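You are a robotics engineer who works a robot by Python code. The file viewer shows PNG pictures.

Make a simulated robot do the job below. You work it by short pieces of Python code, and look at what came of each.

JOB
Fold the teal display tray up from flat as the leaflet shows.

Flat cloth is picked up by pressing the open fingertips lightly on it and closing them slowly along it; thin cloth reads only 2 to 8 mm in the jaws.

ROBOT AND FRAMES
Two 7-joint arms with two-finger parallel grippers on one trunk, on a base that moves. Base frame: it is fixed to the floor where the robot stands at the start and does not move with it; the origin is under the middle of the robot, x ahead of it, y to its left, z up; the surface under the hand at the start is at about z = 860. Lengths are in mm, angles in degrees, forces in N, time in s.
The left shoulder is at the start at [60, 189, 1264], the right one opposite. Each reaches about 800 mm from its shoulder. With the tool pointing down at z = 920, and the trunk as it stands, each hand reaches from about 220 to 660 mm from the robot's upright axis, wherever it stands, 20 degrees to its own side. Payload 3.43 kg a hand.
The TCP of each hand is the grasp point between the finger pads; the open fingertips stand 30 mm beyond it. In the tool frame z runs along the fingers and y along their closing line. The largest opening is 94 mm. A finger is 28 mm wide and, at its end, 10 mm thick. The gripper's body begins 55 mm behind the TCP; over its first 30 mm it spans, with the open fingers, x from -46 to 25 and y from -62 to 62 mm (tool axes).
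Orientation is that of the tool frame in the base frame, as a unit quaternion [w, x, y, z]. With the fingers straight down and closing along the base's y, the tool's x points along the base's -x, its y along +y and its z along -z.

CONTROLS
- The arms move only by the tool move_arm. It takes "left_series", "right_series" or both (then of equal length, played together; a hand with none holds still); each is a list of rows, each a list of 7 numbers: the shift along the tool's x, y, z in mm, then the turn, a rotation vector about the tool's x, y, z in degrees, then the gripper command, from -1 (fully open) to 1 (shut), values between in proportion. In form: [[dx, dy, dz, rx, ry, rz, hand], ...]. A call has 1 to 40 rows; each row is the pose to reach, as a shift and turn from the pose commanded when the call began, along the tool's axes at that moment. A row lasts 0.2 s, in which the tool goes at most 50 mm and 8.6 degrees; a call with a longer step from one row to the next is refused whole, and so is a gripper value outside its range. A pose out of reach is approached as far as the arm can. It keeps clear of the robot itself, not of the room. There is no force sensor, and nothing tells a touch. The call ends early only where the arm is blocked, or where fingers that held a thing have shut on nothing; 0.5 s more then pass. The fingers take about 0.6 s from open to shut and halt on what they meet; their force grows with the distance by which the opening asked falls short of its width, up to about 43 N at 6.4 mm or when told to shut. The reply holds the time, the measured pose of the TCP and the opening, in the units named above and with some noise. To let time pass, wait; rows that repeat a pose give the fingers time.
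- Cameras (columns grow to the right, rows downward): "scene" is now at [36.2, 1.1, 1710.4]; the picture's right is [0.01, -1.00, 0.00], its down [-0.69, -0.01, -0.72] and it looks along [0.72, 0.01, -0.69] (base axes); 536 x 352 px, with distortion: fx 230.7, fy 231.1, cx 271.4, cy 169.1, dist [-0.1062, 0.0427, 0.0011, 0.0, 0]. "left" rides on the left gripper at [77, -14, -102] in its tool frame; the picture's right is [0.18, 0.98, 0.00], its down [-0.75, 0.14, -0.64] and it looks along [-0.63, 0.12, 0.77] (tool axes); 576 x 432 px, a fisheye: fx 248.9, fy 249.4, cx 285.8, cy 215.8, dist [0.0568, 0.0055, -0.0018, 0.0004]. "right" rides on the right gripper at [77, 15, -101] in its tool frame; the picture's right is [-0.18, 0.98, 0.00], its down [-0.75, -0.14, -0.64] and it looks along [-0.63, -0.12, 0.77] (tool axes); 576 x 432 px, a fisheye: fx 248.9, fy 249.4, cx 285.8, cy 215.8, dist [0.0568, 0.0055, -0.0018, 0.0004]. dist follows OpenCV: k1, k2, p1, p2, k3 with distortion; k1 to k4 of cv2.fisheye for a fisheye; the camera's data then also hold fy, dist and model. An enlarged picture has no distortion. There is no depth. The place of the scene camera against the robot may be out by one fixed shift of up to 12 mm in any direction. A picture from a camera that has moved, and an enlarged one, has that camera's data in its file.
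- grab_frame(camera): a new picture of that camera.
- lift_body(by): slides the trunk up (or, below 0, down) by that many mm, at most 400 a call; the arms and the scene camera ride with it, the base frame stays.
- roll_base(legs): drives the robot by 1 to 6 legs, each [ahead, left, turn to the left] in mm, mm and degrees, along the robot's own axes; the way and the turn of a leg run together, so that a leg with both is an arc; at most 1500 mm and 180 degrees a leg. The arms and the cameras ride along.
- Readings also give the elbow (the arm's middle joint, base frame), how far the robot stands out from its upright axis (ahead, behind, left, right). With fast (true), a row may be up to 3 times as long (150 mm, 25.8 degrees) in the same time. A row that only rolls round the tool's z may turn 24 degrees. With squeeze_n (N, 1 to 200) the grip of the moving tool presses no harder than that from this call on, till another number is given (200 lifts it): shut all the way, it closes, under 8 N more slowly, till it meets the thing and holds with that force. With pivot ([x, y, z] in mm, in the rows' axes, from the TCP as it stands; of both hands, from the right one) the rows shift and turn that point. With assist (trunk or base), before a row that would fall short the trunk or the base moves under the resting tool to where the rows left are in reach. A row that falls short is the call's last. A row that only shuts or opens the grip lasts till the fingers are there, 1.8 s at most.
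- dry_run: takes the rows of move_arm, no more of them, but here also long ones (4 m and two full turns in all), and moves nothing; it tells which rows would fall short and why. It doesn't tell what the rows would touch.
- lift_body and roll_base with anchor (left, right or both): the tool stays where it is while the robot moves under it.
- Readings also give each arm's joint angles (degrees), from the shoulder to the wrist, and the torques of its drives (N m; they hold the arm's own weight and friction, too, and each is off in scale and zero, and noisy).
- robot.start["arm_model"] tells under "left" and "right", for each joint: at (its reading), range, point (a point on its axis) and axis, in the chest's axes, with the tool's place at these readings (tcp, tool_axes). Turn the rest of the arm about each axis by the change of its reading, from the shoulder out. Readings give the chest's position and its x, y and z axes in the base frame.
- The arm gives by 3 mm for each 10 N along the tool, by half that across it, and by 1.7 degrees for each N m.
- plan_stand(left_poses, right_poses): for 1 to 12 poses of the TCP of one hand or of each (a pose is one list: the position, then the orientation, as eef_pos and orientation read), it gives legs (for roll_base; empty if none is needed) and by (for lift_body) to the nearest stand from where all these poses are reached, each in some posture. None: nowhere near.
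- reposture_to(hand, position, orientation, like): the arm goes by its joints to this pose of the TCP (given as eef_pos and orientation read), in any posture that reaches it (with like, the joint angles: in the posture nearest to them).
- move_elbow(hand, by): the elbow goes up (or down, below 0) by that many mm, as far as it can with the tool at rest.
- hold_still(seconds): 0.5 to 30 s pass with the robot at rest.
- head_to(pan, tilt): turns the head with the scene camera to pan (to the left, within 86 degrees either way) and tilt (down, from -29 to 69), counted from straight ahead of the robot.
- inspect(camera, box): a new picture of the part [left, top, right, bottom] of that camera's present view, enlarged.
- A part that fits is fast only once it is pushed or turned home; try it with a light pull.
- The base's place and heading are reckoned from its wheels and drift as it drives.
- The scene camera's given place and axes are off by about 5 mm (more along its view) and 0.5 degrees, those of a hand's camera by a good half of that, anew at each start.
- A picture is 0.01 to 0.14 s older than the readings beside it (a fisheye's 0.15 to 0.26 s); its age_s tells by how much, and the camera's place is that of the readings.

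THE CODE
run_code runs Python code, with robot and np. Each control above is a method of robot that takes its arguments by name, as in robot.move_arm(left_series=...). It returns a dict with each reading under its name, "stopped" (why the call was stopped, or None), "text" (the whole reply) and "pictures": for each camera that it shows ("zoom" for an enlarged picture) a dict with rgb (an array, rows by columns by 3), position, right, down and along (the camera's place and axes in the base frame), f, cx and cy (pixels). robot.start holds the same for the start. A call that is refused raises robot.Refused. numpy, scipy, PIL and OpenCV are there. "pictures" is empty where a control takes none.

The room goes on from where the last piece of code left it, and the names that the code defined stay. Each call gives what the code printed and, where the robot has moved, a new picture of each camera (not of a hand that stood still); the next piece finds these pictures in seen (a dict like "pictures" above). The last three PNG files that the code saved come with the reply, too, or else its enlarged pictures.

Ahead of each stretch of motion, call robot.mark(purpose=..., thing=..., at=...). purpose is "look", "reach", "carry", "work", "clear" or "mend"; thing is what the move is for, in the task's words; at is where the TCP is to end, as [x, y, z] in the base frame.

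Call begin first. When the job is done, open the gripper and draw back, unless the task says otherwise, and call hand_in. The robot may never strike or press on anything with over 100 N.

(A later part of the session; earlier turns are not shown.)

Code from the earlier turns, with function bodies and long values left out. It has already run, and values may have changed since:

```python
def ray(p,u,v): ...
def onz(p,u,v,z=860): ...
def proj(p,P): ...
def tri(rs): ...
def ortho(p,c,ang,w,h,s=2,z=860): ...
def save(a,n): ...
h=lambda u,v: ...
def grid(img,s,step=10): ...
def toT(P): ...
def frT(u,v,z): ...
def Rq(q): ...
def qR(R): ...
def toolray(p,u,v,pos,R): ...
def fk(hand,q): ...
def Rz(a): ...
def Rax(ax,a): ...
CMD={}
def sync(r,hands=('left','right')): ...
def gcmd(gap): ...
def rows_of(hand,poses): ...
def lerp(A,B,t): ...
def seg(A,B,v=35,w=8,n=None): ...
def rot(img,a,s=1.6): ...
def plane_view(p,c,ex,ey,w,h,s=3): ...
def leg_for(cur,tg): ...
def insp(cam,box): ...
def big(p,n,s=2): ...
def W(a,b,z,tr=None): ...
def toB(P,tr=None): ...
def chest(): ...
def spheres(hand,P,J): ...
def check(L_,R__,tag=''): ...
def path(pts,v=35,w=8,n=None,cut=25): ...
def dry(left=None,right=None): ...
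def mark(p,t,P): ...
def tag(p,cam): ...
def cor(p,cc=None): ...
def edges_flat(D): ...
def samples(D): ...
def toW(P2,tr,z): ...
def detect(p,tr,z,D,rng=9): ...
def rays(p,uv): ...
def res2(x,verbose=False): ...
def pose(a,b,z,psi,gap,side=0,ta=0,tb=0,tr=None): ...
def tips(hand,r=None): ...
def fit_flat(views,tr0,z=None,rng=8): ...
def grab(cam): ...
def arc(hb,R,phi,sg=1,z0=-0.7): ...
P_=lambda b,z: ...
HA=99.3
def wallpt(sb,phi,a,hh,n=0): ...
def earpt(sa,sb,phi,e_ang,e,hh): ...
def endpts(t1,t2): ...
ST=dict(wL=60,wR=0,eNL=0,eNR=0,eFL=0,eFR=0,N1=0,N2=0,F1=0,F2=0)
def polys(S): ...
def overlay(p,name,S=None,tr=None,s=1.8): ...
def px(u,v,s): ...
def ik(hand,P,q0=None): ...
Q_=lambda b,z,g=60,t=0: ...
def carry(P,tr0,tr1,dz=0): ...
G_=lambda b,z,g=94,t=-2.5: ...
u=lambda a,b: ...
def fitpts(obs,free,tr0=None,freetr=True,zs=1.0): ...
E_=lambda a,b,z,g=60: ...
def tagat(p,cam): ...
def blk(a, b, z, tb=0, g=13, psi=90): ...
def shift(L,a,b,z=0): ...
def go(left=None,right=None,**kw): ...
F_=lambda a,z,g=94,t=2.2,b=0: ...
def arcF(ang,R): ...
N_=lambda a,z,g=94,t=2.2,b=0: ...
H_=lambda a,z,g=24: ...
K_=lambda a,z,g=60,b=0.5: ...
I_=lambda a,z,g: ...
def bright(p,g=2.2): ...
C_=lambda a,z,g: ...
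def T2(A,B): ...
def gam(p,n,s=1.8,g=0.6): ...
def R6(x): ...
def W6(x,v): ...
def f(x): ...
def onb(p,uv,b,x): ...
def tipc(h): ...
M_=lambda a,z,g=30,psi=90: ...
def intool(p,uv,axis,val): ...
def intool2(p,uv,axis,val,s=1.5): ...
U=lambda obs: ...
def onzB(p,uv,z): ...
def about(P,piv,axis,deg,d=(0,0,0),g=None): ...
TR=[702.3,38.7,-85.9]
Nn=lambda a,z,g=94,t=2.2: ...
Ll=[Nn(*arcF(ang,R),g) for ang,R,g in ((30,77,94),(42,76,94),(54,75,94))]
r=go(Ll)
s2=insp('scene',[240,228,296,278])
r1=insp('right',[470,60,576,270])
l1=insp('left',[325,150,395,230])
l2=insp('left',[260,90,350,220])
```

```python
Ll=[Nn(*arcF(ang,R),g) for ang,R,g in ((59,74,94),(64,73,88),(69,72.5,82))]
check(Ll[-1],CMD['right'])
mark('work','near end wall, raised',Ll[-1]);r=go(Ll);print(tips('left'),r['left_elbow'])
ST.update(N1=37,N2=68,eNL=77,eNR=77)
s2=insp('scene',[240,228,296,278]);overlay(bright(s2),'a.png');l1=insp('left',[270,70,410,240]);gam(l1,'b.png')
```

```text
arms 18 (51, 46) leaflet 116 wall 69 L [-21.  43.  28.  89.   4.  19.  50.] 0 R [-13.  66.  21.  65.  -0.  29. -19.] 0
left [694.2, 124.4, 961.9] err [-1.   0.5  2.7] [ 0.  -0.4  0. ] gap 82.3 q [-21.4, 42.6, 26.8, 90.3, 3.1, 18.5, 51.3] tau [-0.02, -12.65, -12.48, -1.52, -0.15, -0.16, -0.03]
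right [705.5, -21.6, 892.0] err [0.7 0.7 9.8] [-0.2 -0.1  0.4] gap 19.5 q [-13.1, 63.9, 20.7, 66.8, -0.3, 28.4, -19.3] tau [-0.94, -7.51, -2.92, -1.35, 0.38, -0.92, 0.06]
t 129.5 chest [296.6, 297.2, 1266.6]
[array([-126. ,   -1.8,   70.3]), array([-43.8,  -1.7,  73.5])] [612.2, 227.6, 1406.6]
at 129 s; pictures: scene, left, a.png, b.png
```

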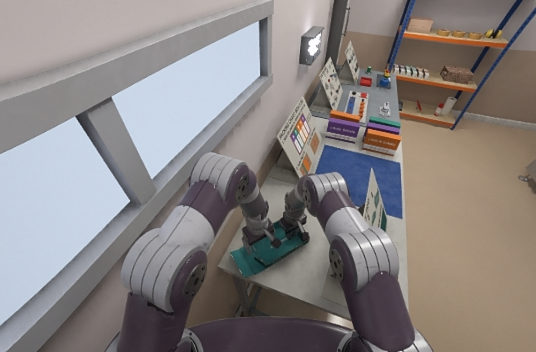

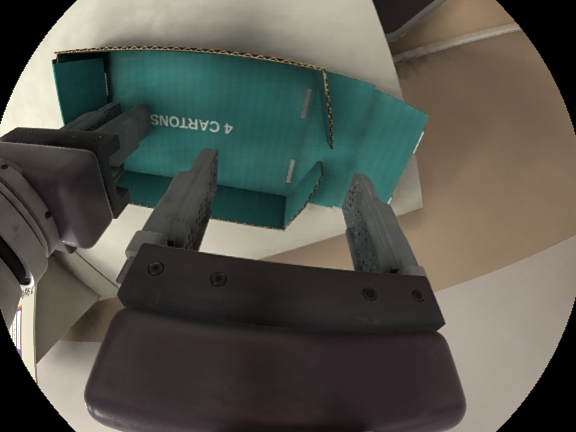

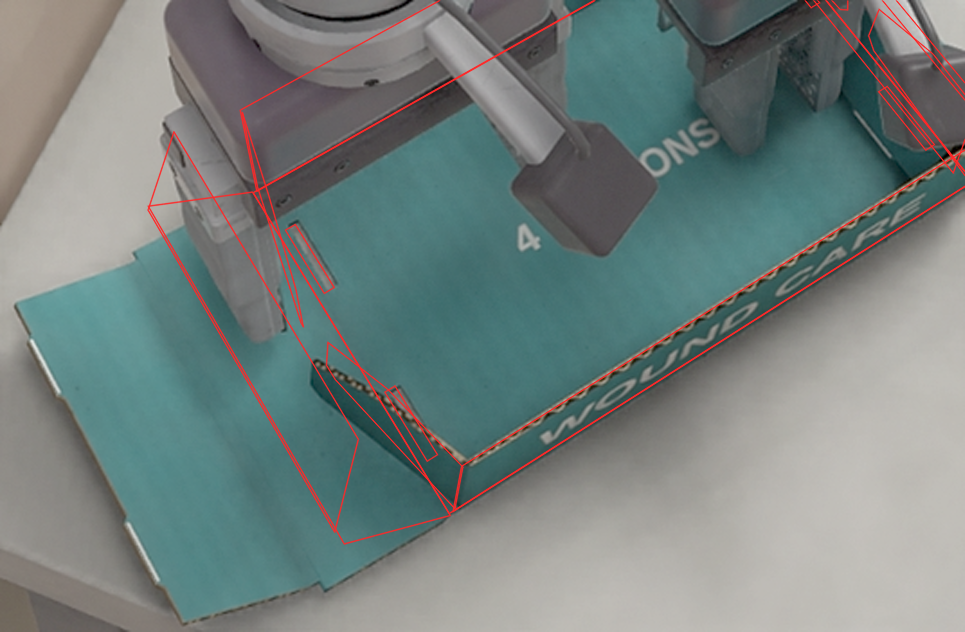

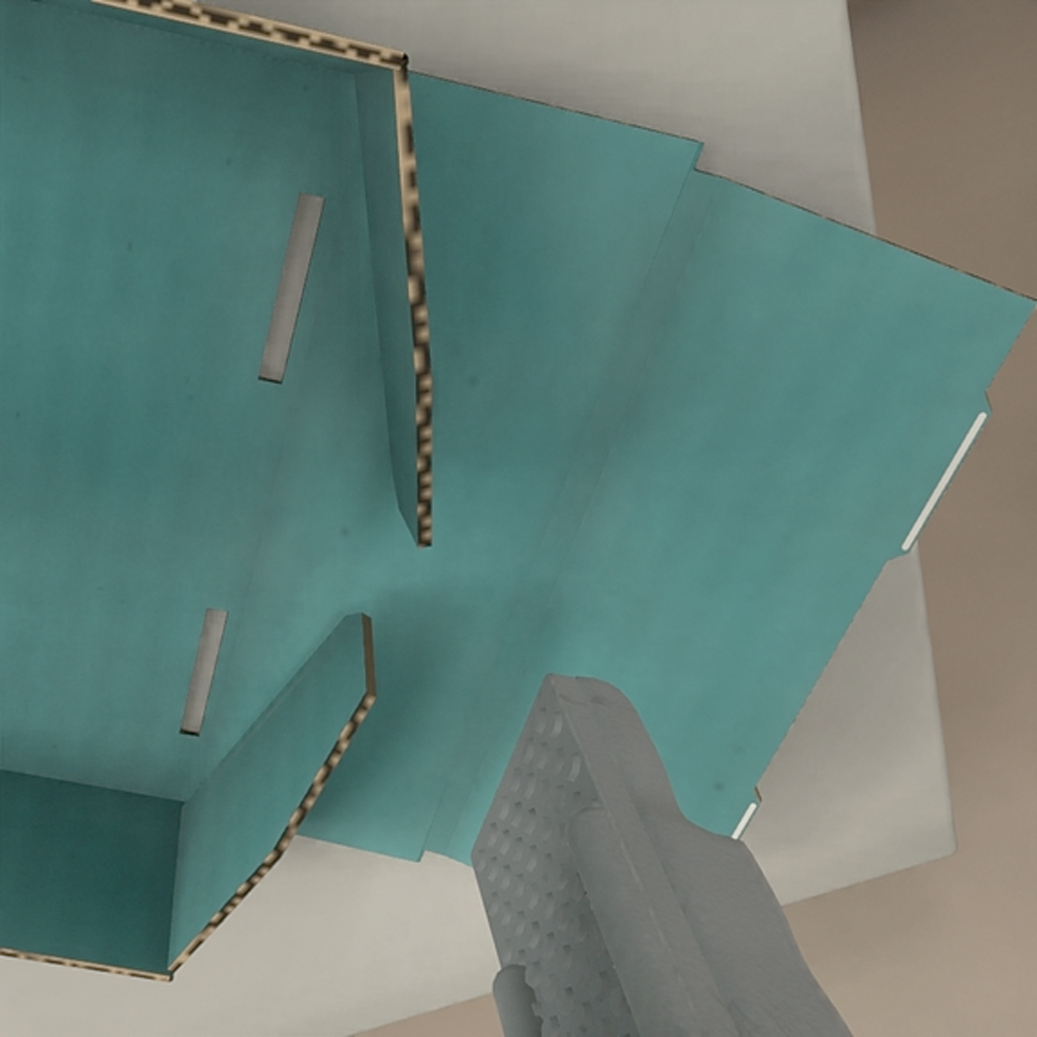

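```python
def endpts(t1,t2):
    d=lambda t:np.array([np.cos(np.radians(t)),np.sin(np.radians(t))])
    p0=np.array([HA,1.2]);p1=p0+43.3*d(t1);p2=p1+4.7*d(t1+t2/2);p3=p2+42.4*d(t1+t2);return p0,p1,p2,p3
def fl(S,k,b):
    p=endpts(S['N1'],S['N2'])[k];return (-p[0],b,p[1])
ST.update(N1=1,N2=18,eNL=68,eNR=68)
obs=[(l1,(312,194),lambda S:(-95.1,-43.7,1.6)),(l1,(271,381),lambda S:(-95.1,-18.7,1.6)),(l1,(217,610),lambda S:(-95.1,18.7,1.6)),(l1,(189,735),lambda S:(-95.1,43.7,1.6)),
 (l1,(703,142),lambda S:np.array(fl(S,1,-61.2))-[.8,0,0]),(l1,(421,861),lambda S:np.array(fl(S,1,61.2))-[.8,0,0]),(l1,(886,560),lambda S:fl(S,3,-19.5)),(l1,(986,390),lambda S:fl(S,3,-43)),(l1,(758,787),lambda S:fl(S,3,19.5)),
 (l1,(400,63),lambda S:wallpt(-1,S['wR'],-98,43)),(l1,(170,975),lambda S:wallpt(1,S['wL'],-98,43)),
 (l1,(425,546),lambda S:earpt(-1,-1,S['wR'],S['eNR'],56,26)),(l1,(367,614),lambda S:earpt(-1,1,S['wL'],S['eNL'],56,6)),(l1,(372,695),lambda S:earpt(-1,1,S['wL'],S['eNL'],56,26))]
x=fitpts(U(obs),['wL','wR','eNL','eNR','N1','N2']);print(TR)
obs2=[(s2,(185,624),lambda S:fl(S,3,-55)),(s2,(15,303),lambda S:fl(S,3,55)),(s2,(325,590),lambda S:np.array(fl(S,1,-61.2))-[.8,0,0]),(s2,(133,252),lambda S:np.array(fl(S,1,61.2))-[.8,0,0]),(s2,(296,223),lambda S:(-95.1,43.7,1.6)),(s2,(333,289),lambda S:(-95.1,18.7,1.6)),(s2,(317,361),lambda S:earpt(-1,-1,S['wR'],S['eNR'],56,26)),(s2,(466,461),lambda S:wallpt(-1,S['wR'],-98,43))]
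x2=fitpts(U(obs+obs2),['wL','wR','eNL','eNR','N1','N2'])
S=dict(ST);S.update(zip(['wL','wR','eNL','eNR','N1','N2'],x[3:9]))
print([toB(W(*v,tr=list(x[:3]))).round(1) for v in (fl(S,3,0),fl(S,1,0),earpt(-1,1,S['wL'],S['eNL'],56,10),earpt(-1,-1,S['wR'],S['eNR'],56,10))])
```

```text
fit [700.94, 38.78, -85.98, 83.23, 83.38, 68.88, 68.3, 4.44, 23.66, 0.82] res [0.9 0.6 0.5 0.8 0.6 0.4 0.4 0.6 0.4 0.6 1.  0.2 0.1 0.5]
[702.3, 38.7, -85.9]
fit [700.44, 37.88, -85.91, 84.3, 83.57, 68.2, 68.73, 3.95, 25.65, 3.06] res [1.1 1.2 0.8 0.8 1.2 0.8 0.7 0.6 0.4 0.3 1.3 0.9 0.1 0.8 0.4 0.4 1.1 0.8 1.1 0.1 1.3 0.6]
[array([-184.6,   -1.1,   25.8]), array([-142.7,   -1.2,    4.6]), array([-117.8,    8.6,   17.3]), array([-118.4,  -11.2,   17.1])]
at 129 s; pictures: none, as the robot has not moved
```

```python
Nr=lambda a,z,g,t:N_(a-0.7,z-2.3,g,t,-0.4)
La=[Nr(*v) for v in ((150,63,64,2),(177,53,52,2),(191,37,50,2),(192,19,50,2),(190,7,50,2))]
Lb=[Nr(*v) for v in ((185,6.5,48,2),(178.5,10,44,1.5),(172,14,38,1),(164.5,16,34,0),(155,18,34,-2),(147,17,34,-4),(144.5,12.5,34,-6))]
for P in (La[2],La[4],Lb[2],Lb[-1],Nr(*arcF(58,47.5),34,-6),Nr(*arcF(100,48),40,0)): check(P,CMD['right'])
dry(La+Lb)
```

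```text
arms 103 (42, 46) leaflet 116 wall 20 L [-13.  45.  27. 102.  18.   5.  28.] 0 R [-13.  66.  21.  65.   0.  29. -19.] 0
 arms 96 (42, 46) leaflet 116 wall 21 L [-13.  51.  27.  99.  34.   3.  12.] 0 R [-13.  66.  21.  65.   0.  29. -19.] 0
 arms 83 (42, 46) leaflet 116 wall 29 L [-15.  50.  27.  97.   7.   6.  40.] 0 R [-13.  66.  21.  65.   0.  29. -19.] 0
 arms 44 (42, 46) leaflet 116 wall 52 L [-20.  53.  27.  86. -11.  19.  63.] 0 R [-13.  66.  21.  65.   0.  29. -19.] 0
 arms 34 (42, 46) leaflet 116 wall 64 L [-22.  50.  27.  84.  -8.  25.  62.] 0 R [-13.  66.  21.  65.   0.  29. -19.] 0
 arms 19 (42, 36) leaflet 116 wall 74 L [-23.  49.  27.  82.   0.  22.  56.] 0 R [-13.  66.  21.  65.   0.  29. -19.] 0
dry: every row is in reach
at 129 s; pictures: scene
```

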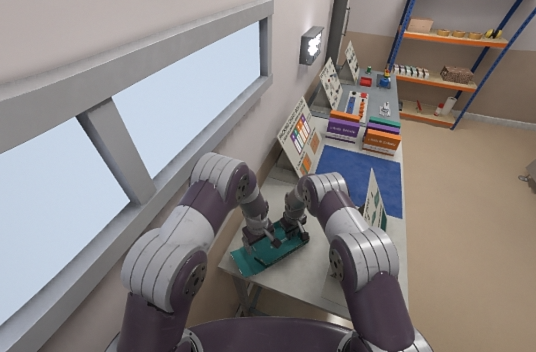

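```python
La=[Nr(*v) for v in ((150,63,64,1),(177,53,52,0),(191,37,50,0),(191.5,19,50,0),(190,8,50,0))]
Lb=[Nr(*v) for v in ((185,7.5,47,0),(178.5,10.5,43,0),(172,14,38,0),(164.5,16.5,34,0),(155,18,34,-2),(147,17,34,-4),(144.5,12.5,34,-6))]
mark('mend','near end wall, its free edge',La[-1]);r=go(La);print(tips('left'),r['left_elbow'])
if not r['stopped']:
    mark('work','near end wall raised, ears pushed in',Lb[-1]);r=go(Lb);print(tips('left'),r['left_elbow'])
ST.update(N1=0,N2=100,eNL=88,eNR=88)
s2=insp('scene',[240,228,296,278]);overlay(bright(s2),'a.png');l1=insp('left',[200,50,400,260]);gam(l1,'b.png');r1=insp('right',[470,60,576,270]);gam(r1,'c.png')
```

```text
left [687.9, 203.1, 899.6] err [-2.3  0.5  3.9] [ 0.1 -0.3  0. ] gap 49.4 q [-14.2, 46.5, 34.2, 93.5, -2.0, 5.8, 48.9] tau [0.05, -12.26, -10.48, -0.48, -0.17, -0.04, -0.01]
right [705.6, -21.6, 892.0] err [0.8 0.7 9.8] [-0.2 -0.1  0.4] gap 19.5 q [-13.1, 63.9, 20.7, 66.8, -0.3, 28.4, -19.3] tau [-1.26, -7.32, -2.86, -1.55, 0.39, -0.86, 0.04]
t 131.2 chest [296.6, 297.4, 1266.7]
[array([-189.8,   -2.4,    9.6]), array([-140.4,   -2.4,    9.6])] [642.3, 245.1, 1368.7]
STOPPED time_s: 132.5
left_eef_pos: [692.5, 192.4, 904.8]
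left_orientation: [0.002, -0.036, 0.999, 0.001]
left_finger_gap: 34.6
left_joint angles: [-15.5, 45.8, 33.3, 93.1, -2.2, 7.7, 50.5]
left_joint torques: [-0.46, -12.33, -10.27, -0.51, -0.22, -0.19, 0.02]
left_elbow: [633.4, 243.2, 1376.1]
right_eef_pos: [708.2, -21.7, 890.9]
right_orientation: [0.0, -0.034, 0.999, 0.0]
right_finger_gap: 19.6
right_joint angles: [-13.1, 63.5, 20.8, 67.1, -0.1, 28.5, -19.4]
right_joint torques: [-0.16, -14.09, -6.01, -2.62, 0.06, -0.07, 0.1]
right_elbow: [551.6, 21.6, 1322.6]
left joints allow a turn about the tool's z of: [220.0, -120.0]
trunk travel left (down, up): [-840.0, 150.0]
robot x, y, heading: [298.8, 294.5, -28.7]
stands out: [563.0, 264.0, 270.0, 267.0]
chest position: [299.9, 295.7, 1266.3]
chest axes: [[0.8774, -0.4797, -0.0026], [0.4797, 0.8774, -0.0003], [0.0024, -0.001, 1.0]]
head pan, tilt: [0.5, 43.5]
stopped in row 5 (right hand): the arm was blocked; the commanded pose is now the measured one
[array([-171.4,    1.3,   14.8]), array([-136.8,    1.3,   14.8])] [633.4, 243.2, 1376.1]
at 133 s; pictures: scene, left, a.png, b.png, c.png
```

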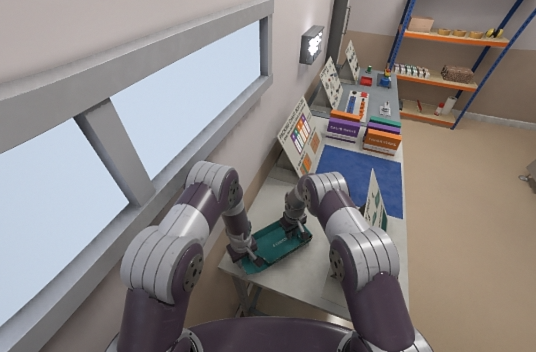

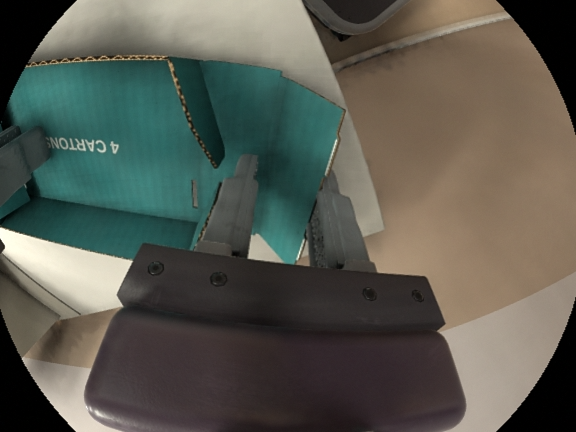

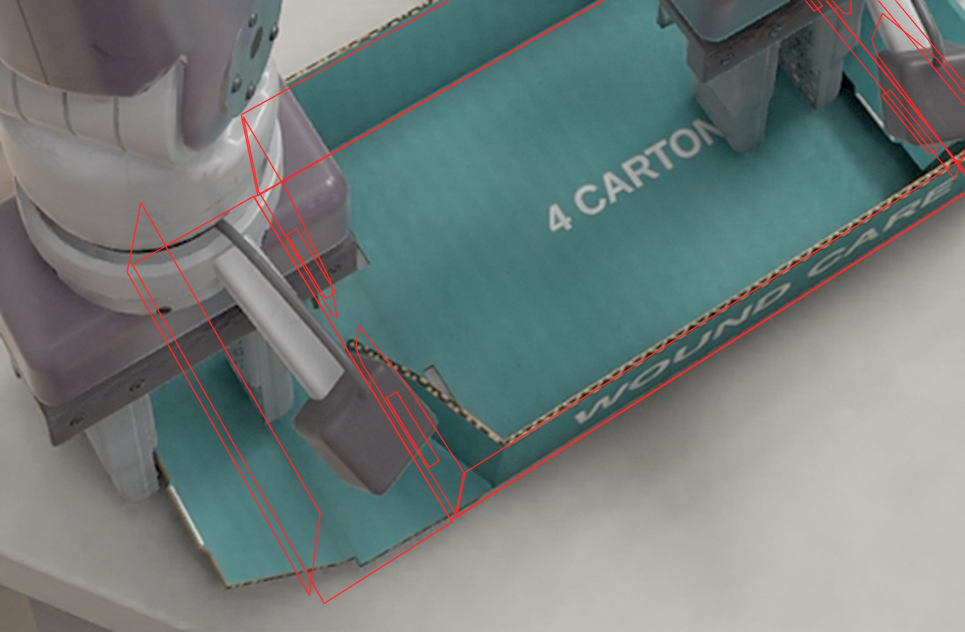

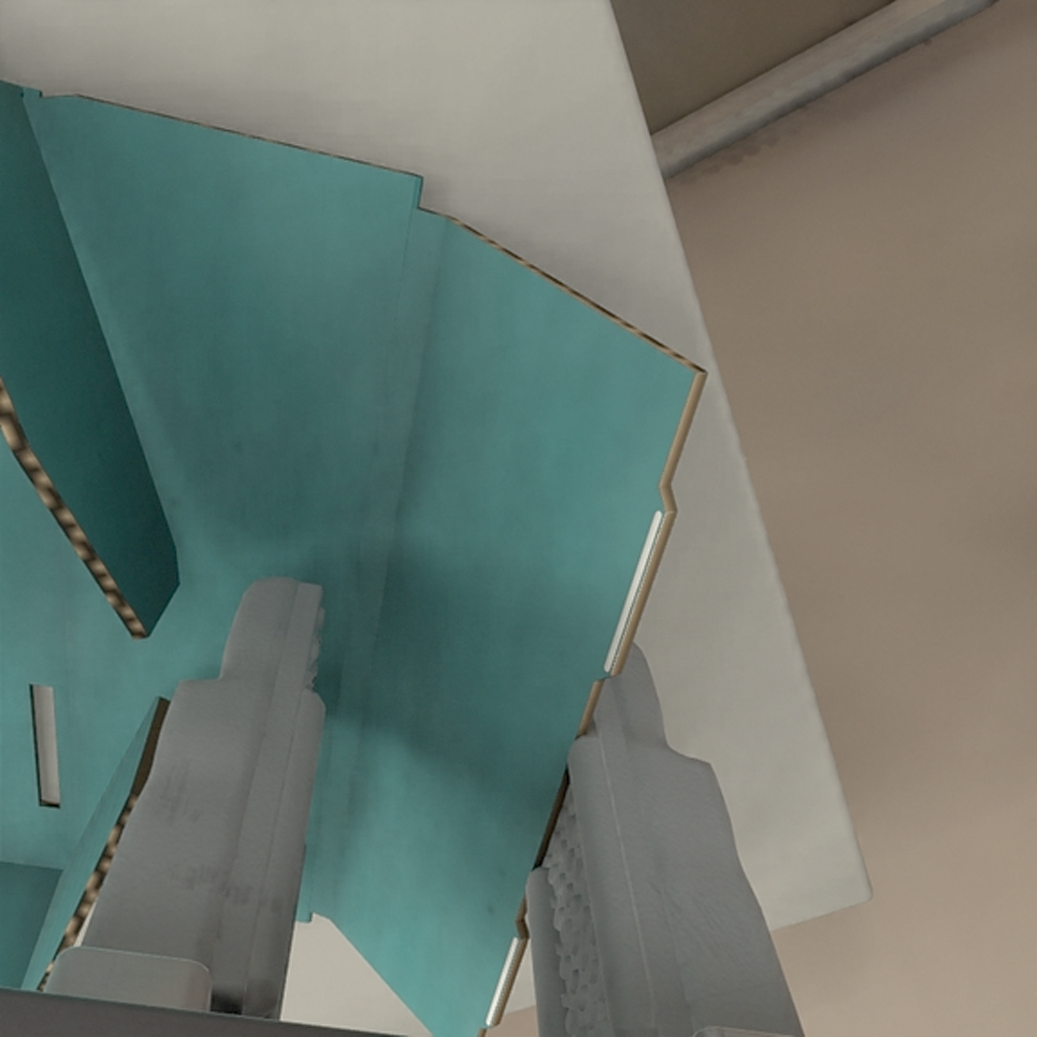

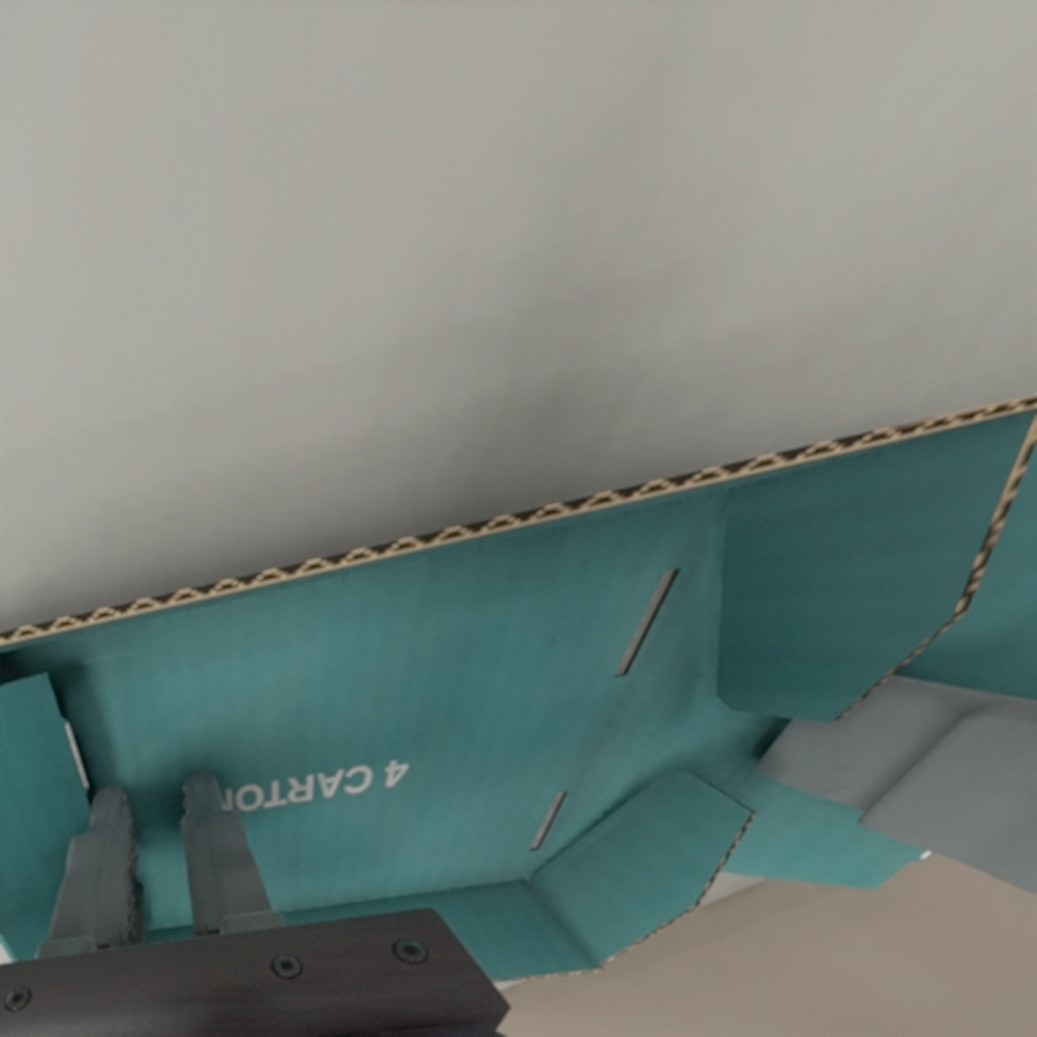

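```python
r1=insp('right',[130,60,300,240]);gam(r1,'a.png',g=0.45);s2=insp('scene',[238,212,323,285]);gam(s2,'b.png');l1=insp('left',[150,40,380,270]);gam(l1,'c.png')
```

```text
at 133 s; pictures: a.png, b.png, c.png
```

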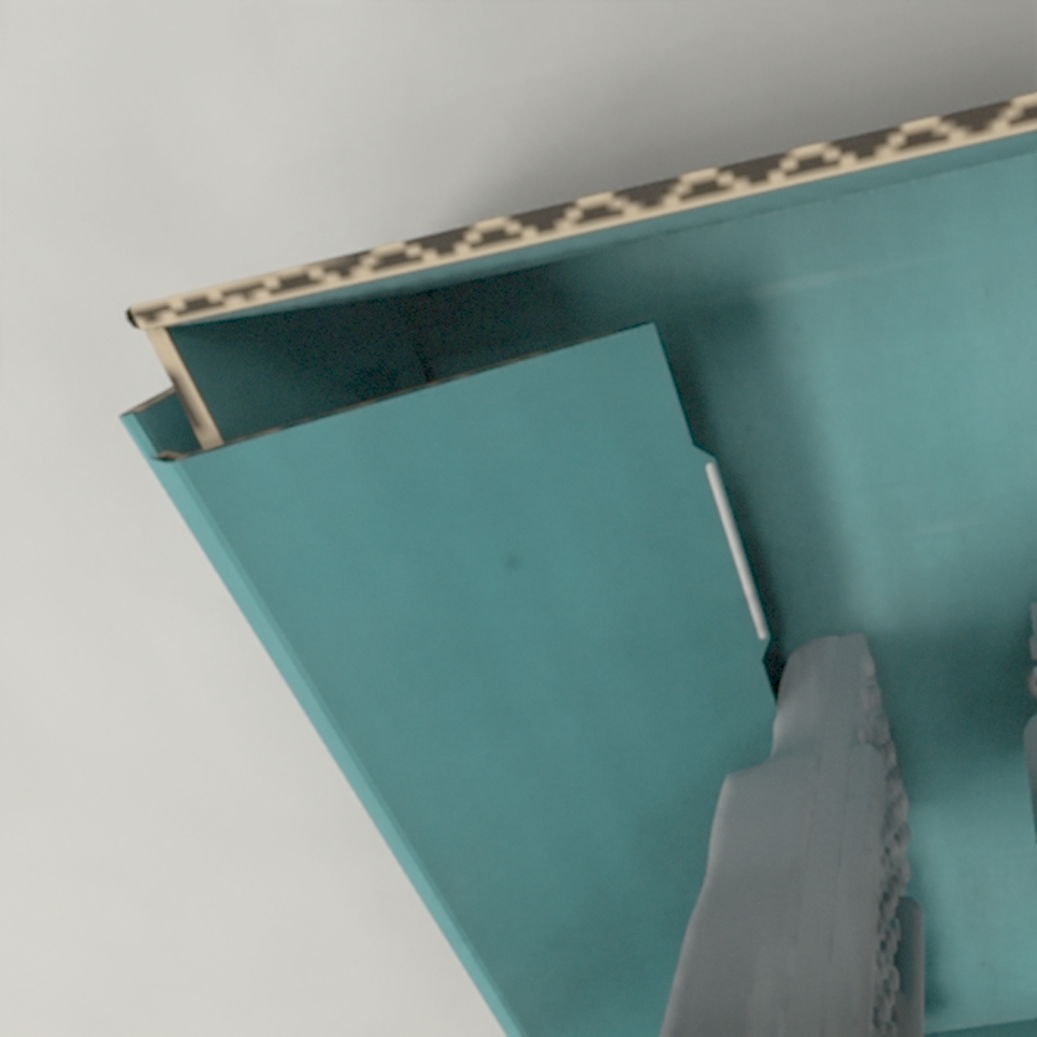

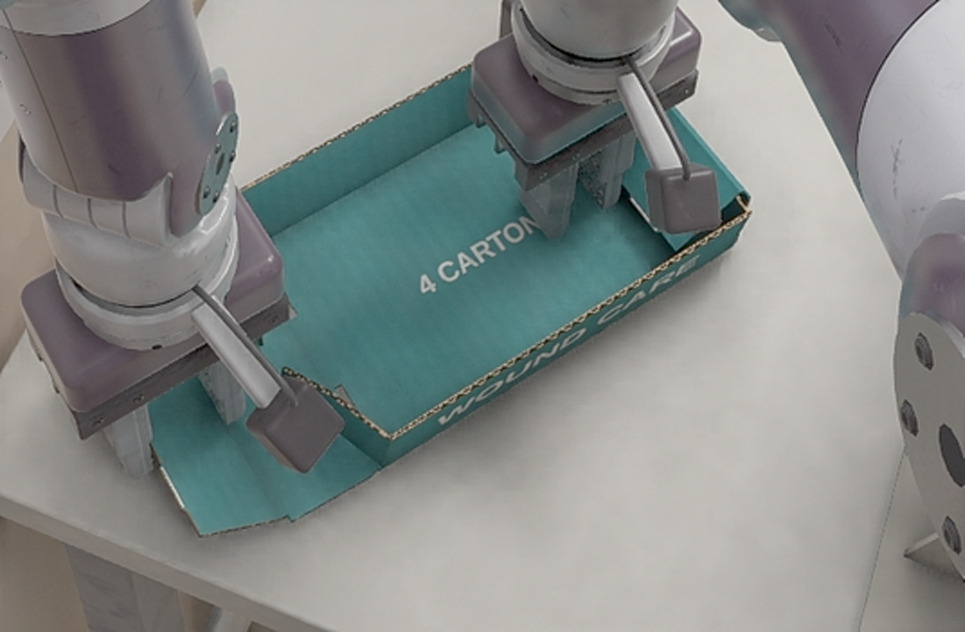

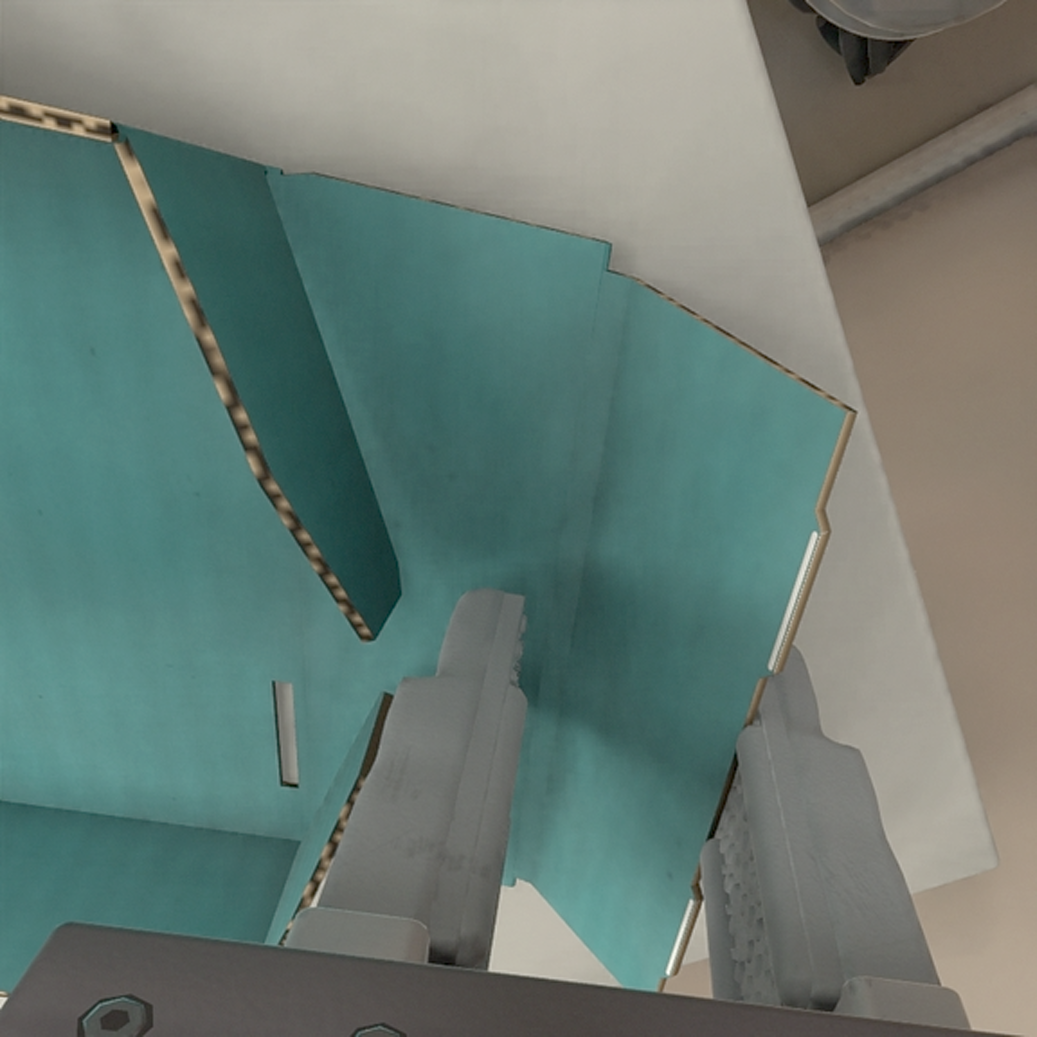

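```python
ST.update(N1=10,N2=35,eNL=68,eNR=68,wL=81,wR=81)
obs=[(l1,(283,682),lambda S:(-95.1,18.7,1.6)),(l1,(290,787),lambda S:(-95.1,43.7,1.6)),(l1,(282,171),lambda S:(-98.5,-61,1.6)),
 (l1,(611,242),lambda S:np.array(fl(S,1,-61.2))-[.8,0,0]),(l1,(516,886),lambda S:np.array(fl(S,1,61.2))-[.8,0,0]),(l1,(762,680),lambda S:fl(S,3,-19.5)),(l1,(821,512),lambda S:fl(S,3,-43)),(l1,(851,411),lambda S:fl(S,3,-55)),(l1,(696,885),lambda S:fl(S,3,19.5)),
 (l1,(115,132),lambda S:wallpt(-1,S['wR'],-98,43)),
 (l1,(367,638),lambda S:earpt(-1,-1,S['wR'],S['eNR'],56,26)),(l1,(399,594),lambda S:earpt(-1,-1,S['wR'],S['eNR'],56,6)),(l1,(388,694),lambda S:earpt(-1,1,S['wL'],S['eNL'],56,6)),(l1,(364,773),lambda S:earpt(-1,1,S['wL'],S['eNL'],56,26))]
fr=['wL','wR','eNL','eNR','N1','N2']
x=fitpts(U(obs),fr);print(TR)
obs2=[(s2,(200,535),lambda S:fl(S,3,-55)),(s2,(292,520),lambda S:np.array(fl(S,1,-61.2))-[.8,0,0]),(s2,(390,437),lambda S:wallpt(-1,S['wR'],-98,43)),(s2,(749,211),lambda S:wallpt(-1,S['wR'],98,43)),(s2,(338,387),lambda S:(-95.1,-18.7,1.6))]
x2=fitpts(U(obs+obs2),fr)
TR=[float(v) for v in x2[:3]];ST.update(zip(fr,map(float,x[3:9])))
print([toB(W(*v,tr=list(x[:3]))+[0,0,x[-1]]).round(1) for v in (fl(ST,3,0),fl(ST,2,0),fl(ST,1,0),fl(ST,0,0),earpt(-1,1,ST['wL'],ST['eNL'],56,10),earpt(-1,-1,ST['wR'],ST['eNR'],56,10))])
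print(tips('left'),tips('right'),tipc('left'),tipc('right'),CMD['left'][2])
```

```text
fit [704.36, 35.89, -85.77, 82.76, 82.0, 69.72, 68.4, 3.21, 50.24, -2.17] res [0.1 0.4 1.3 0.3 0.5 0.5 0.6 0.3 0.1 0.2 0.7 0.3 0.4 0.3]
[702.3, 38.7, -85.9]
fit [706.97, 32.38, -84.68, 84.48, 79.91, 66.09, 63.94, 7.9, 38.22, -1.48] res [3.4 2.8 6.1 5.  3.6 0.3 0.6 0.9 0.8 4.7 0.9 0.9 0.2 0.2 0.8 6.6 7.  5.7 7.2]
[array([-175.6,    1. ,   37.7]), array([-150.4,    0.5,    3.7]), array([-146.2,    0.4,    1.5]), array([-103. ,   -0.4,   -1. ]), array([-120.4,    9.6,   15.6]), array([-122. ,  -10.4,   16.2])]
[array([-178. ,    0.9,   14.8]), array([-143.4,    0.2,   14.8])] [array([44.2, -3.5,  0.9]), array([63.8, -4. ,  0.9])] [-160.7    0.5   14.8] [54.  -3.8  0.9] 0.276595744680851
at 133 s; pictures: none, as the robot has not moved
```

```python
P0=CMD['right'];Rr=[(P0[0]+[-0.3*k,-0.3*k,-3.2*k],P0[1],P0[2]) for k in (1,2,3)]
mark('mend','display tray floor, to hold it down',Rr[-1]);r=go(None,Rr)
s2=insp('scene',[238,212,323,285]);gam(s2,'b.png');l1=insp('left',[150,40,380,270]);gam(l1,'c.png')
```

```text
left [690.7, 193.6, 905.3] err [-1.8  1.2  0.5] [ 0.  -0.1 -0. ] gap 34.6 q [-15.5, 46.1, 33.3, 92.8, -2.2, 7.7, 50.5] tau [0.45, -12.06, -10.91, -0.76, -0.14, -0.05, -0.01]
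right [707.3, -21.9, 891.8] err [-0.   0.7 10.5] [ 0.  -0.1  0. ] gap 19.6 q [-13.0, 64.3, 20.5, 66.3, 0.1, 28.7, -19.7] tau [2.44, -6.04, -2.31, -0.89, -0.51, -0.73, 0.01]
t 133.3 chest [295.3, 298.6, 1267.4]
at 133 s; pictures: scene, b.png, c.png
```

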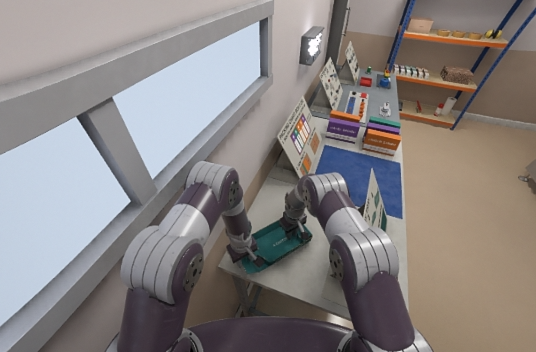

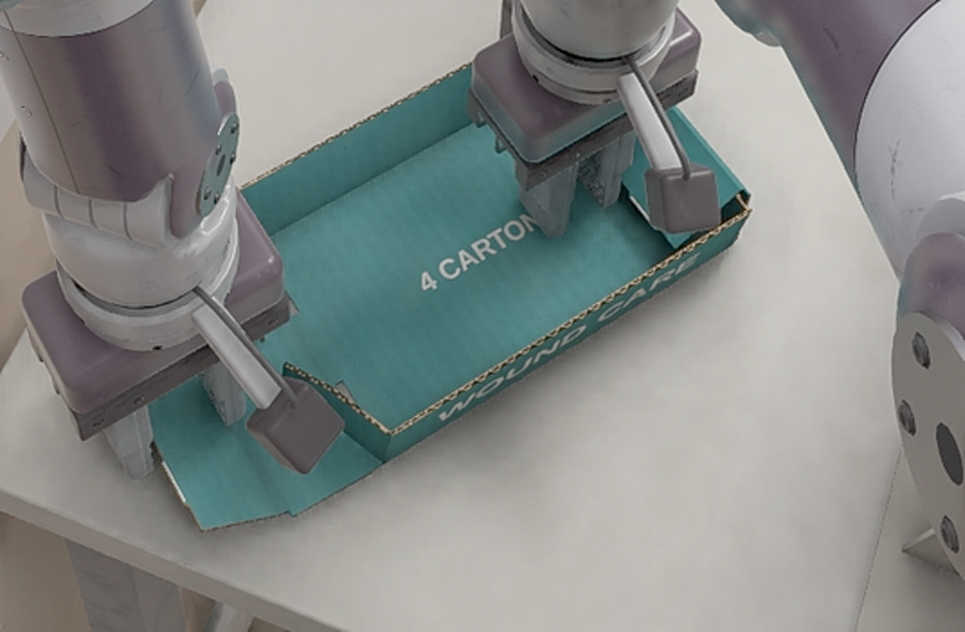

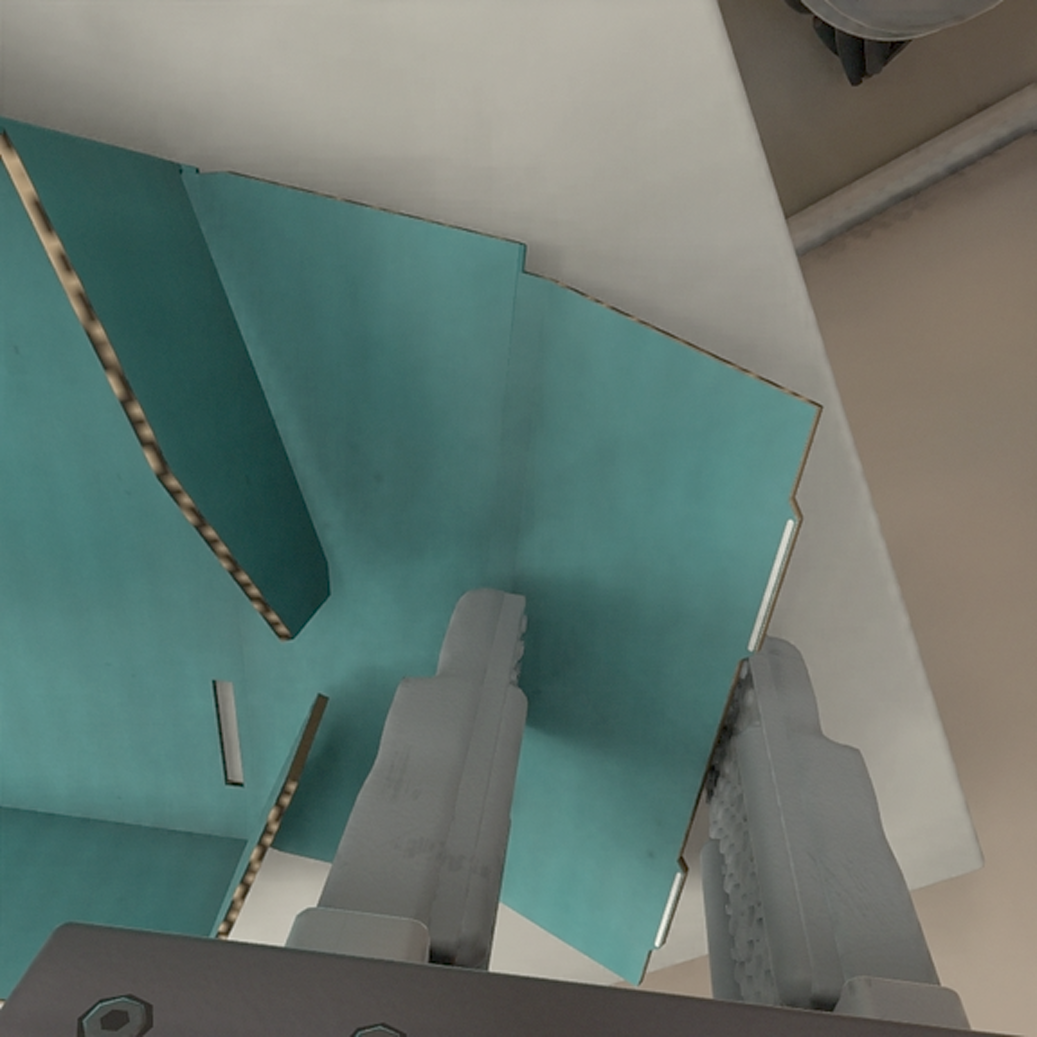

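```python
ST.update(N1=5,N2=30,eNL=68,eNR=68,wL=81,wR=81)
obs=[(l1,(222,681),lambda S:(-95.1,18.7,1.6)),(l1,(235,786),lambda S:(-95.1,43.7,1.6)),(l1,(199,168),lambda S:(-98.5,-61,1.6)),
 (l1,(525,243),lambda S:np.array(fl(S,1,-61.2))-[.8,0,0]),(l1,(742,661),lambda S:fl(S,3,-19.5)),(l1,(794,498),lambda S:fl(S,3,-43)),(l1,(821,406),lambda S:fl(S,3,-55)),(l1,(680,860),lambda S:fl(S,3,19.5)),(l1,(641,984),lambda S:fl(S,3,55)),
 (l1,(286,638),lambda S:earpt(-1,-1,S['wR'],S['eNR'],56,26)),(l1,(328,594),lambda S:earpt(-1,-1,S['wR'],S['eNR'],56,6)),(l1,(323,695),lambda S:earpt(-1,1,S['wL'],S['eNL'],56,6)),(l1,(293,783),lambda S:earpt(-1,1,S['wL'],S['eNL'],56,26))]
x=fitpts(U(obs),fr);print(TR)
obs2=[(s2,(203,529),lambda S:fl(S,3,-55)),(s2,(294,515),lambda S:np.array(fl(S,1,-61.2))-[.8,0,0]),(s2,(392,432),lambda S:wallpt(-1,S['wR'],-98,43)),(s2,(750,209),lambda S:wallpt(-1,S['wR'],98,43)),(s2,(339,383),lambda S:(-95.1,-18.7,1.6))]
x2=fitpts(U(obs+obs2),fr)
TR=[float(v) for v in x[:3]];ST.update(zip(fr,map(float,x[3:9])))
print([toB(W(*v,tr=list(x[:3]))+[0,0,x[-1]]).round(1) for v in (fl(ST,3,0),fl(ST,2,0),fl(ST,1,0),fl(ST,0,0),earpt(-1,1,ST['wL'],ST['eNL'],56,10),earpt(-1,-1,ST['wR'],ST['eNR'],56,10))])
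print(tips('left'),tips('right'),tipc('left'),tipc('right'),CMD['left'][2])
```

```text
fit [703.06, 27.44, -86.05, 81.39, 80.12, 69.53, 68.18, 5.22, 30.45, -0.69] res [0.3 0.5 1.3 0.6 0.2 0.8 0.1 0.7 0.3 0.3 0.3 0.3 0.3]
[706.9734469875984, 32.38136976059175, -84.68470138017865]
fit [704.56, 26.18, -85.54, 81.9, 82.06, 68.38, 67.26, 9.64, 22.92, -0.89] res [0.7 0.7 3.  2.  0.7 1.3 0.6 0.  1.2 0.3 0.4 0.4 0.3 2.7 1.8 2.5 0.9 1.5]
[array([-181.3,   -0. ,   30.8]), array([-146.8,    0. ,    6.1]), array([-142.4,   -0. ,    4.5]), array([-99.3,   0. ,   0.5]), array([-117.1,   10.1,   18.3]), array([-118.3,  -11. ,   19.3])]
[array([-184. ,   -0.7,   15.3]), array([-149.4,   -0.6,   15.3])] [array([39.7,  0.9,  1.8]), array([59.3,  0.9,  1.8])] [-165.4    1.    14.8] [50.2  0.8 -8.7] 0.276595744680851
at 133 s; pictures: none, as the robot has not moved
```

```python
TR=[704.5,26.5,-85.9]
Nr=lambda a,z,g,t,b=0.8:N_(a-1.0,z-1.5,g,t,b)
Lb=[Nr(*v) for v in ((180,18,32,0),(173.5,23,28,1),(164.5,28,23,2.5),(154,31,17,4),(146,31,13,5),(142.5,28,13,5))]
for P in (Lb[1],Lb[3],Lb[-1]): check(P,CMD['right'])
mark('work','near end wall, raised',Lb[-1]);r=go(Lb);print(tips('left'),r['left_elbow'])
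ST.update(N1=0,N2=97)
s2=insp('scene',[240,228,296,278]);overlay(bright(s2),'a.png')
```

```text
arms 80 (42, 46) leaflet 118 wall 31 L [-15.  45.  33.  91.   4.   9.  44.] 0 R [-13.  67.  21.  63.   0.  29. -20.] 0
 arms 75 (42, 46) leaflet 118 wall 36 L [-15.  44.  33.  92.  19.   8.  30.] 0 R [-13.  67.  21.  63.   0.  29. -20.] 0
 arms 67 (42, 46) leaflet 118 wall 40 L [-16.  45.  33.  90.  23.   8.  26.] 0 R [-13.  67.  21.  63.   0.  29. -20.] 0
left [691.7, 165.2, 916.8] err [-3.8  1.4 -0.2] [ 0.2 -0.2  0.2] gap 13.5 q [-16.5, 42.3, 37.4, 88.7, 21.1, 8.5, 28.5] tau [-0.37, -12.69, -12.02, -1.75, -0.05, -0.86, -0.02]
right [707.4, -22.2, 891.7] err [ 0.1  0.4 10.4] [-0.1 -0.2  0.1] gap 19.6 q [-12.9, 64.2, 20.5, 66.3, 0.1, 28.7, -19.9] tau [0.26, -6.72, -1.74, 0.16, -0.08, -0.56, 0.13]
t 135.0 chest [295.4, 298.9, 1267.1]
[array([-143.5,   -2.8,   26.3]), array([-130. ,   -2.7,   27.5])] [629.4, 243.3, 1379.3]
at 135 s; pictures: scene, left, a.png
```

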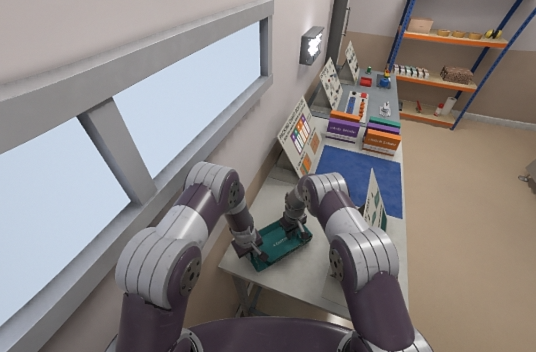

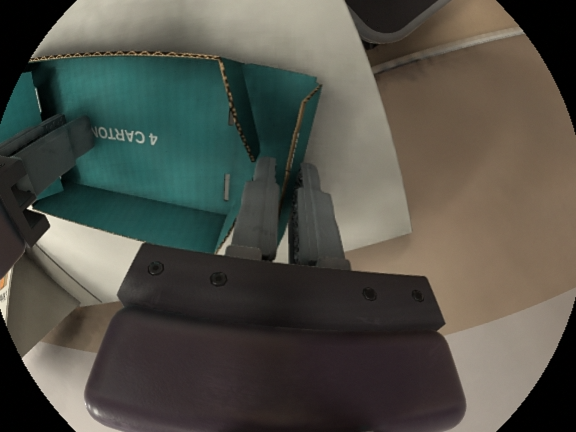

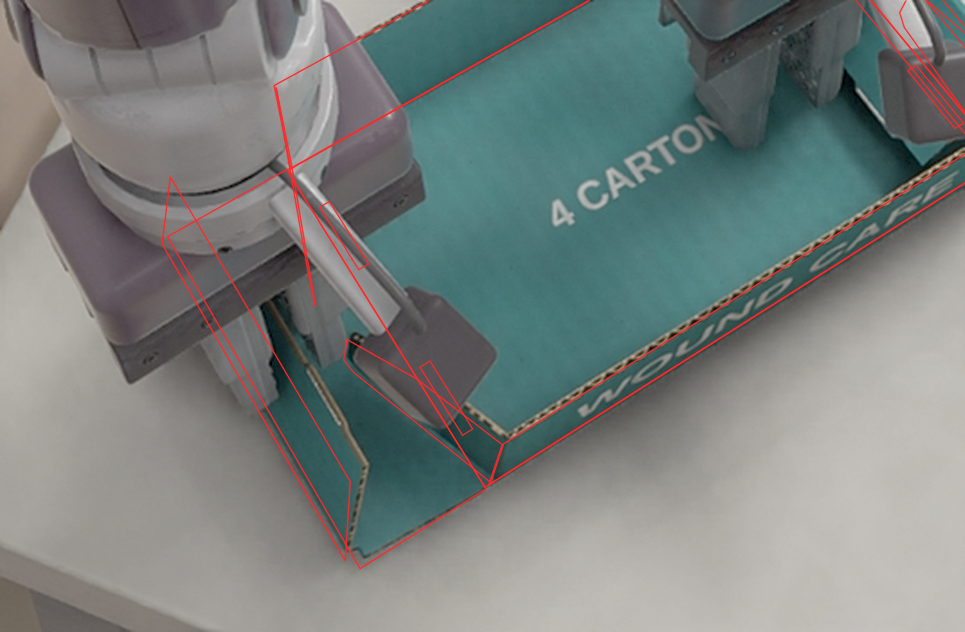

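```python
l1=insp('left',[200,50,380,260]);gam(l1,'b.png');overlay(bright(l1),'a.png');r1=insp('right',[480,90,576,230]);gam(r1,'c.png')
```

```text
at 135 s; pictures: b.png, a.png, c.png
```

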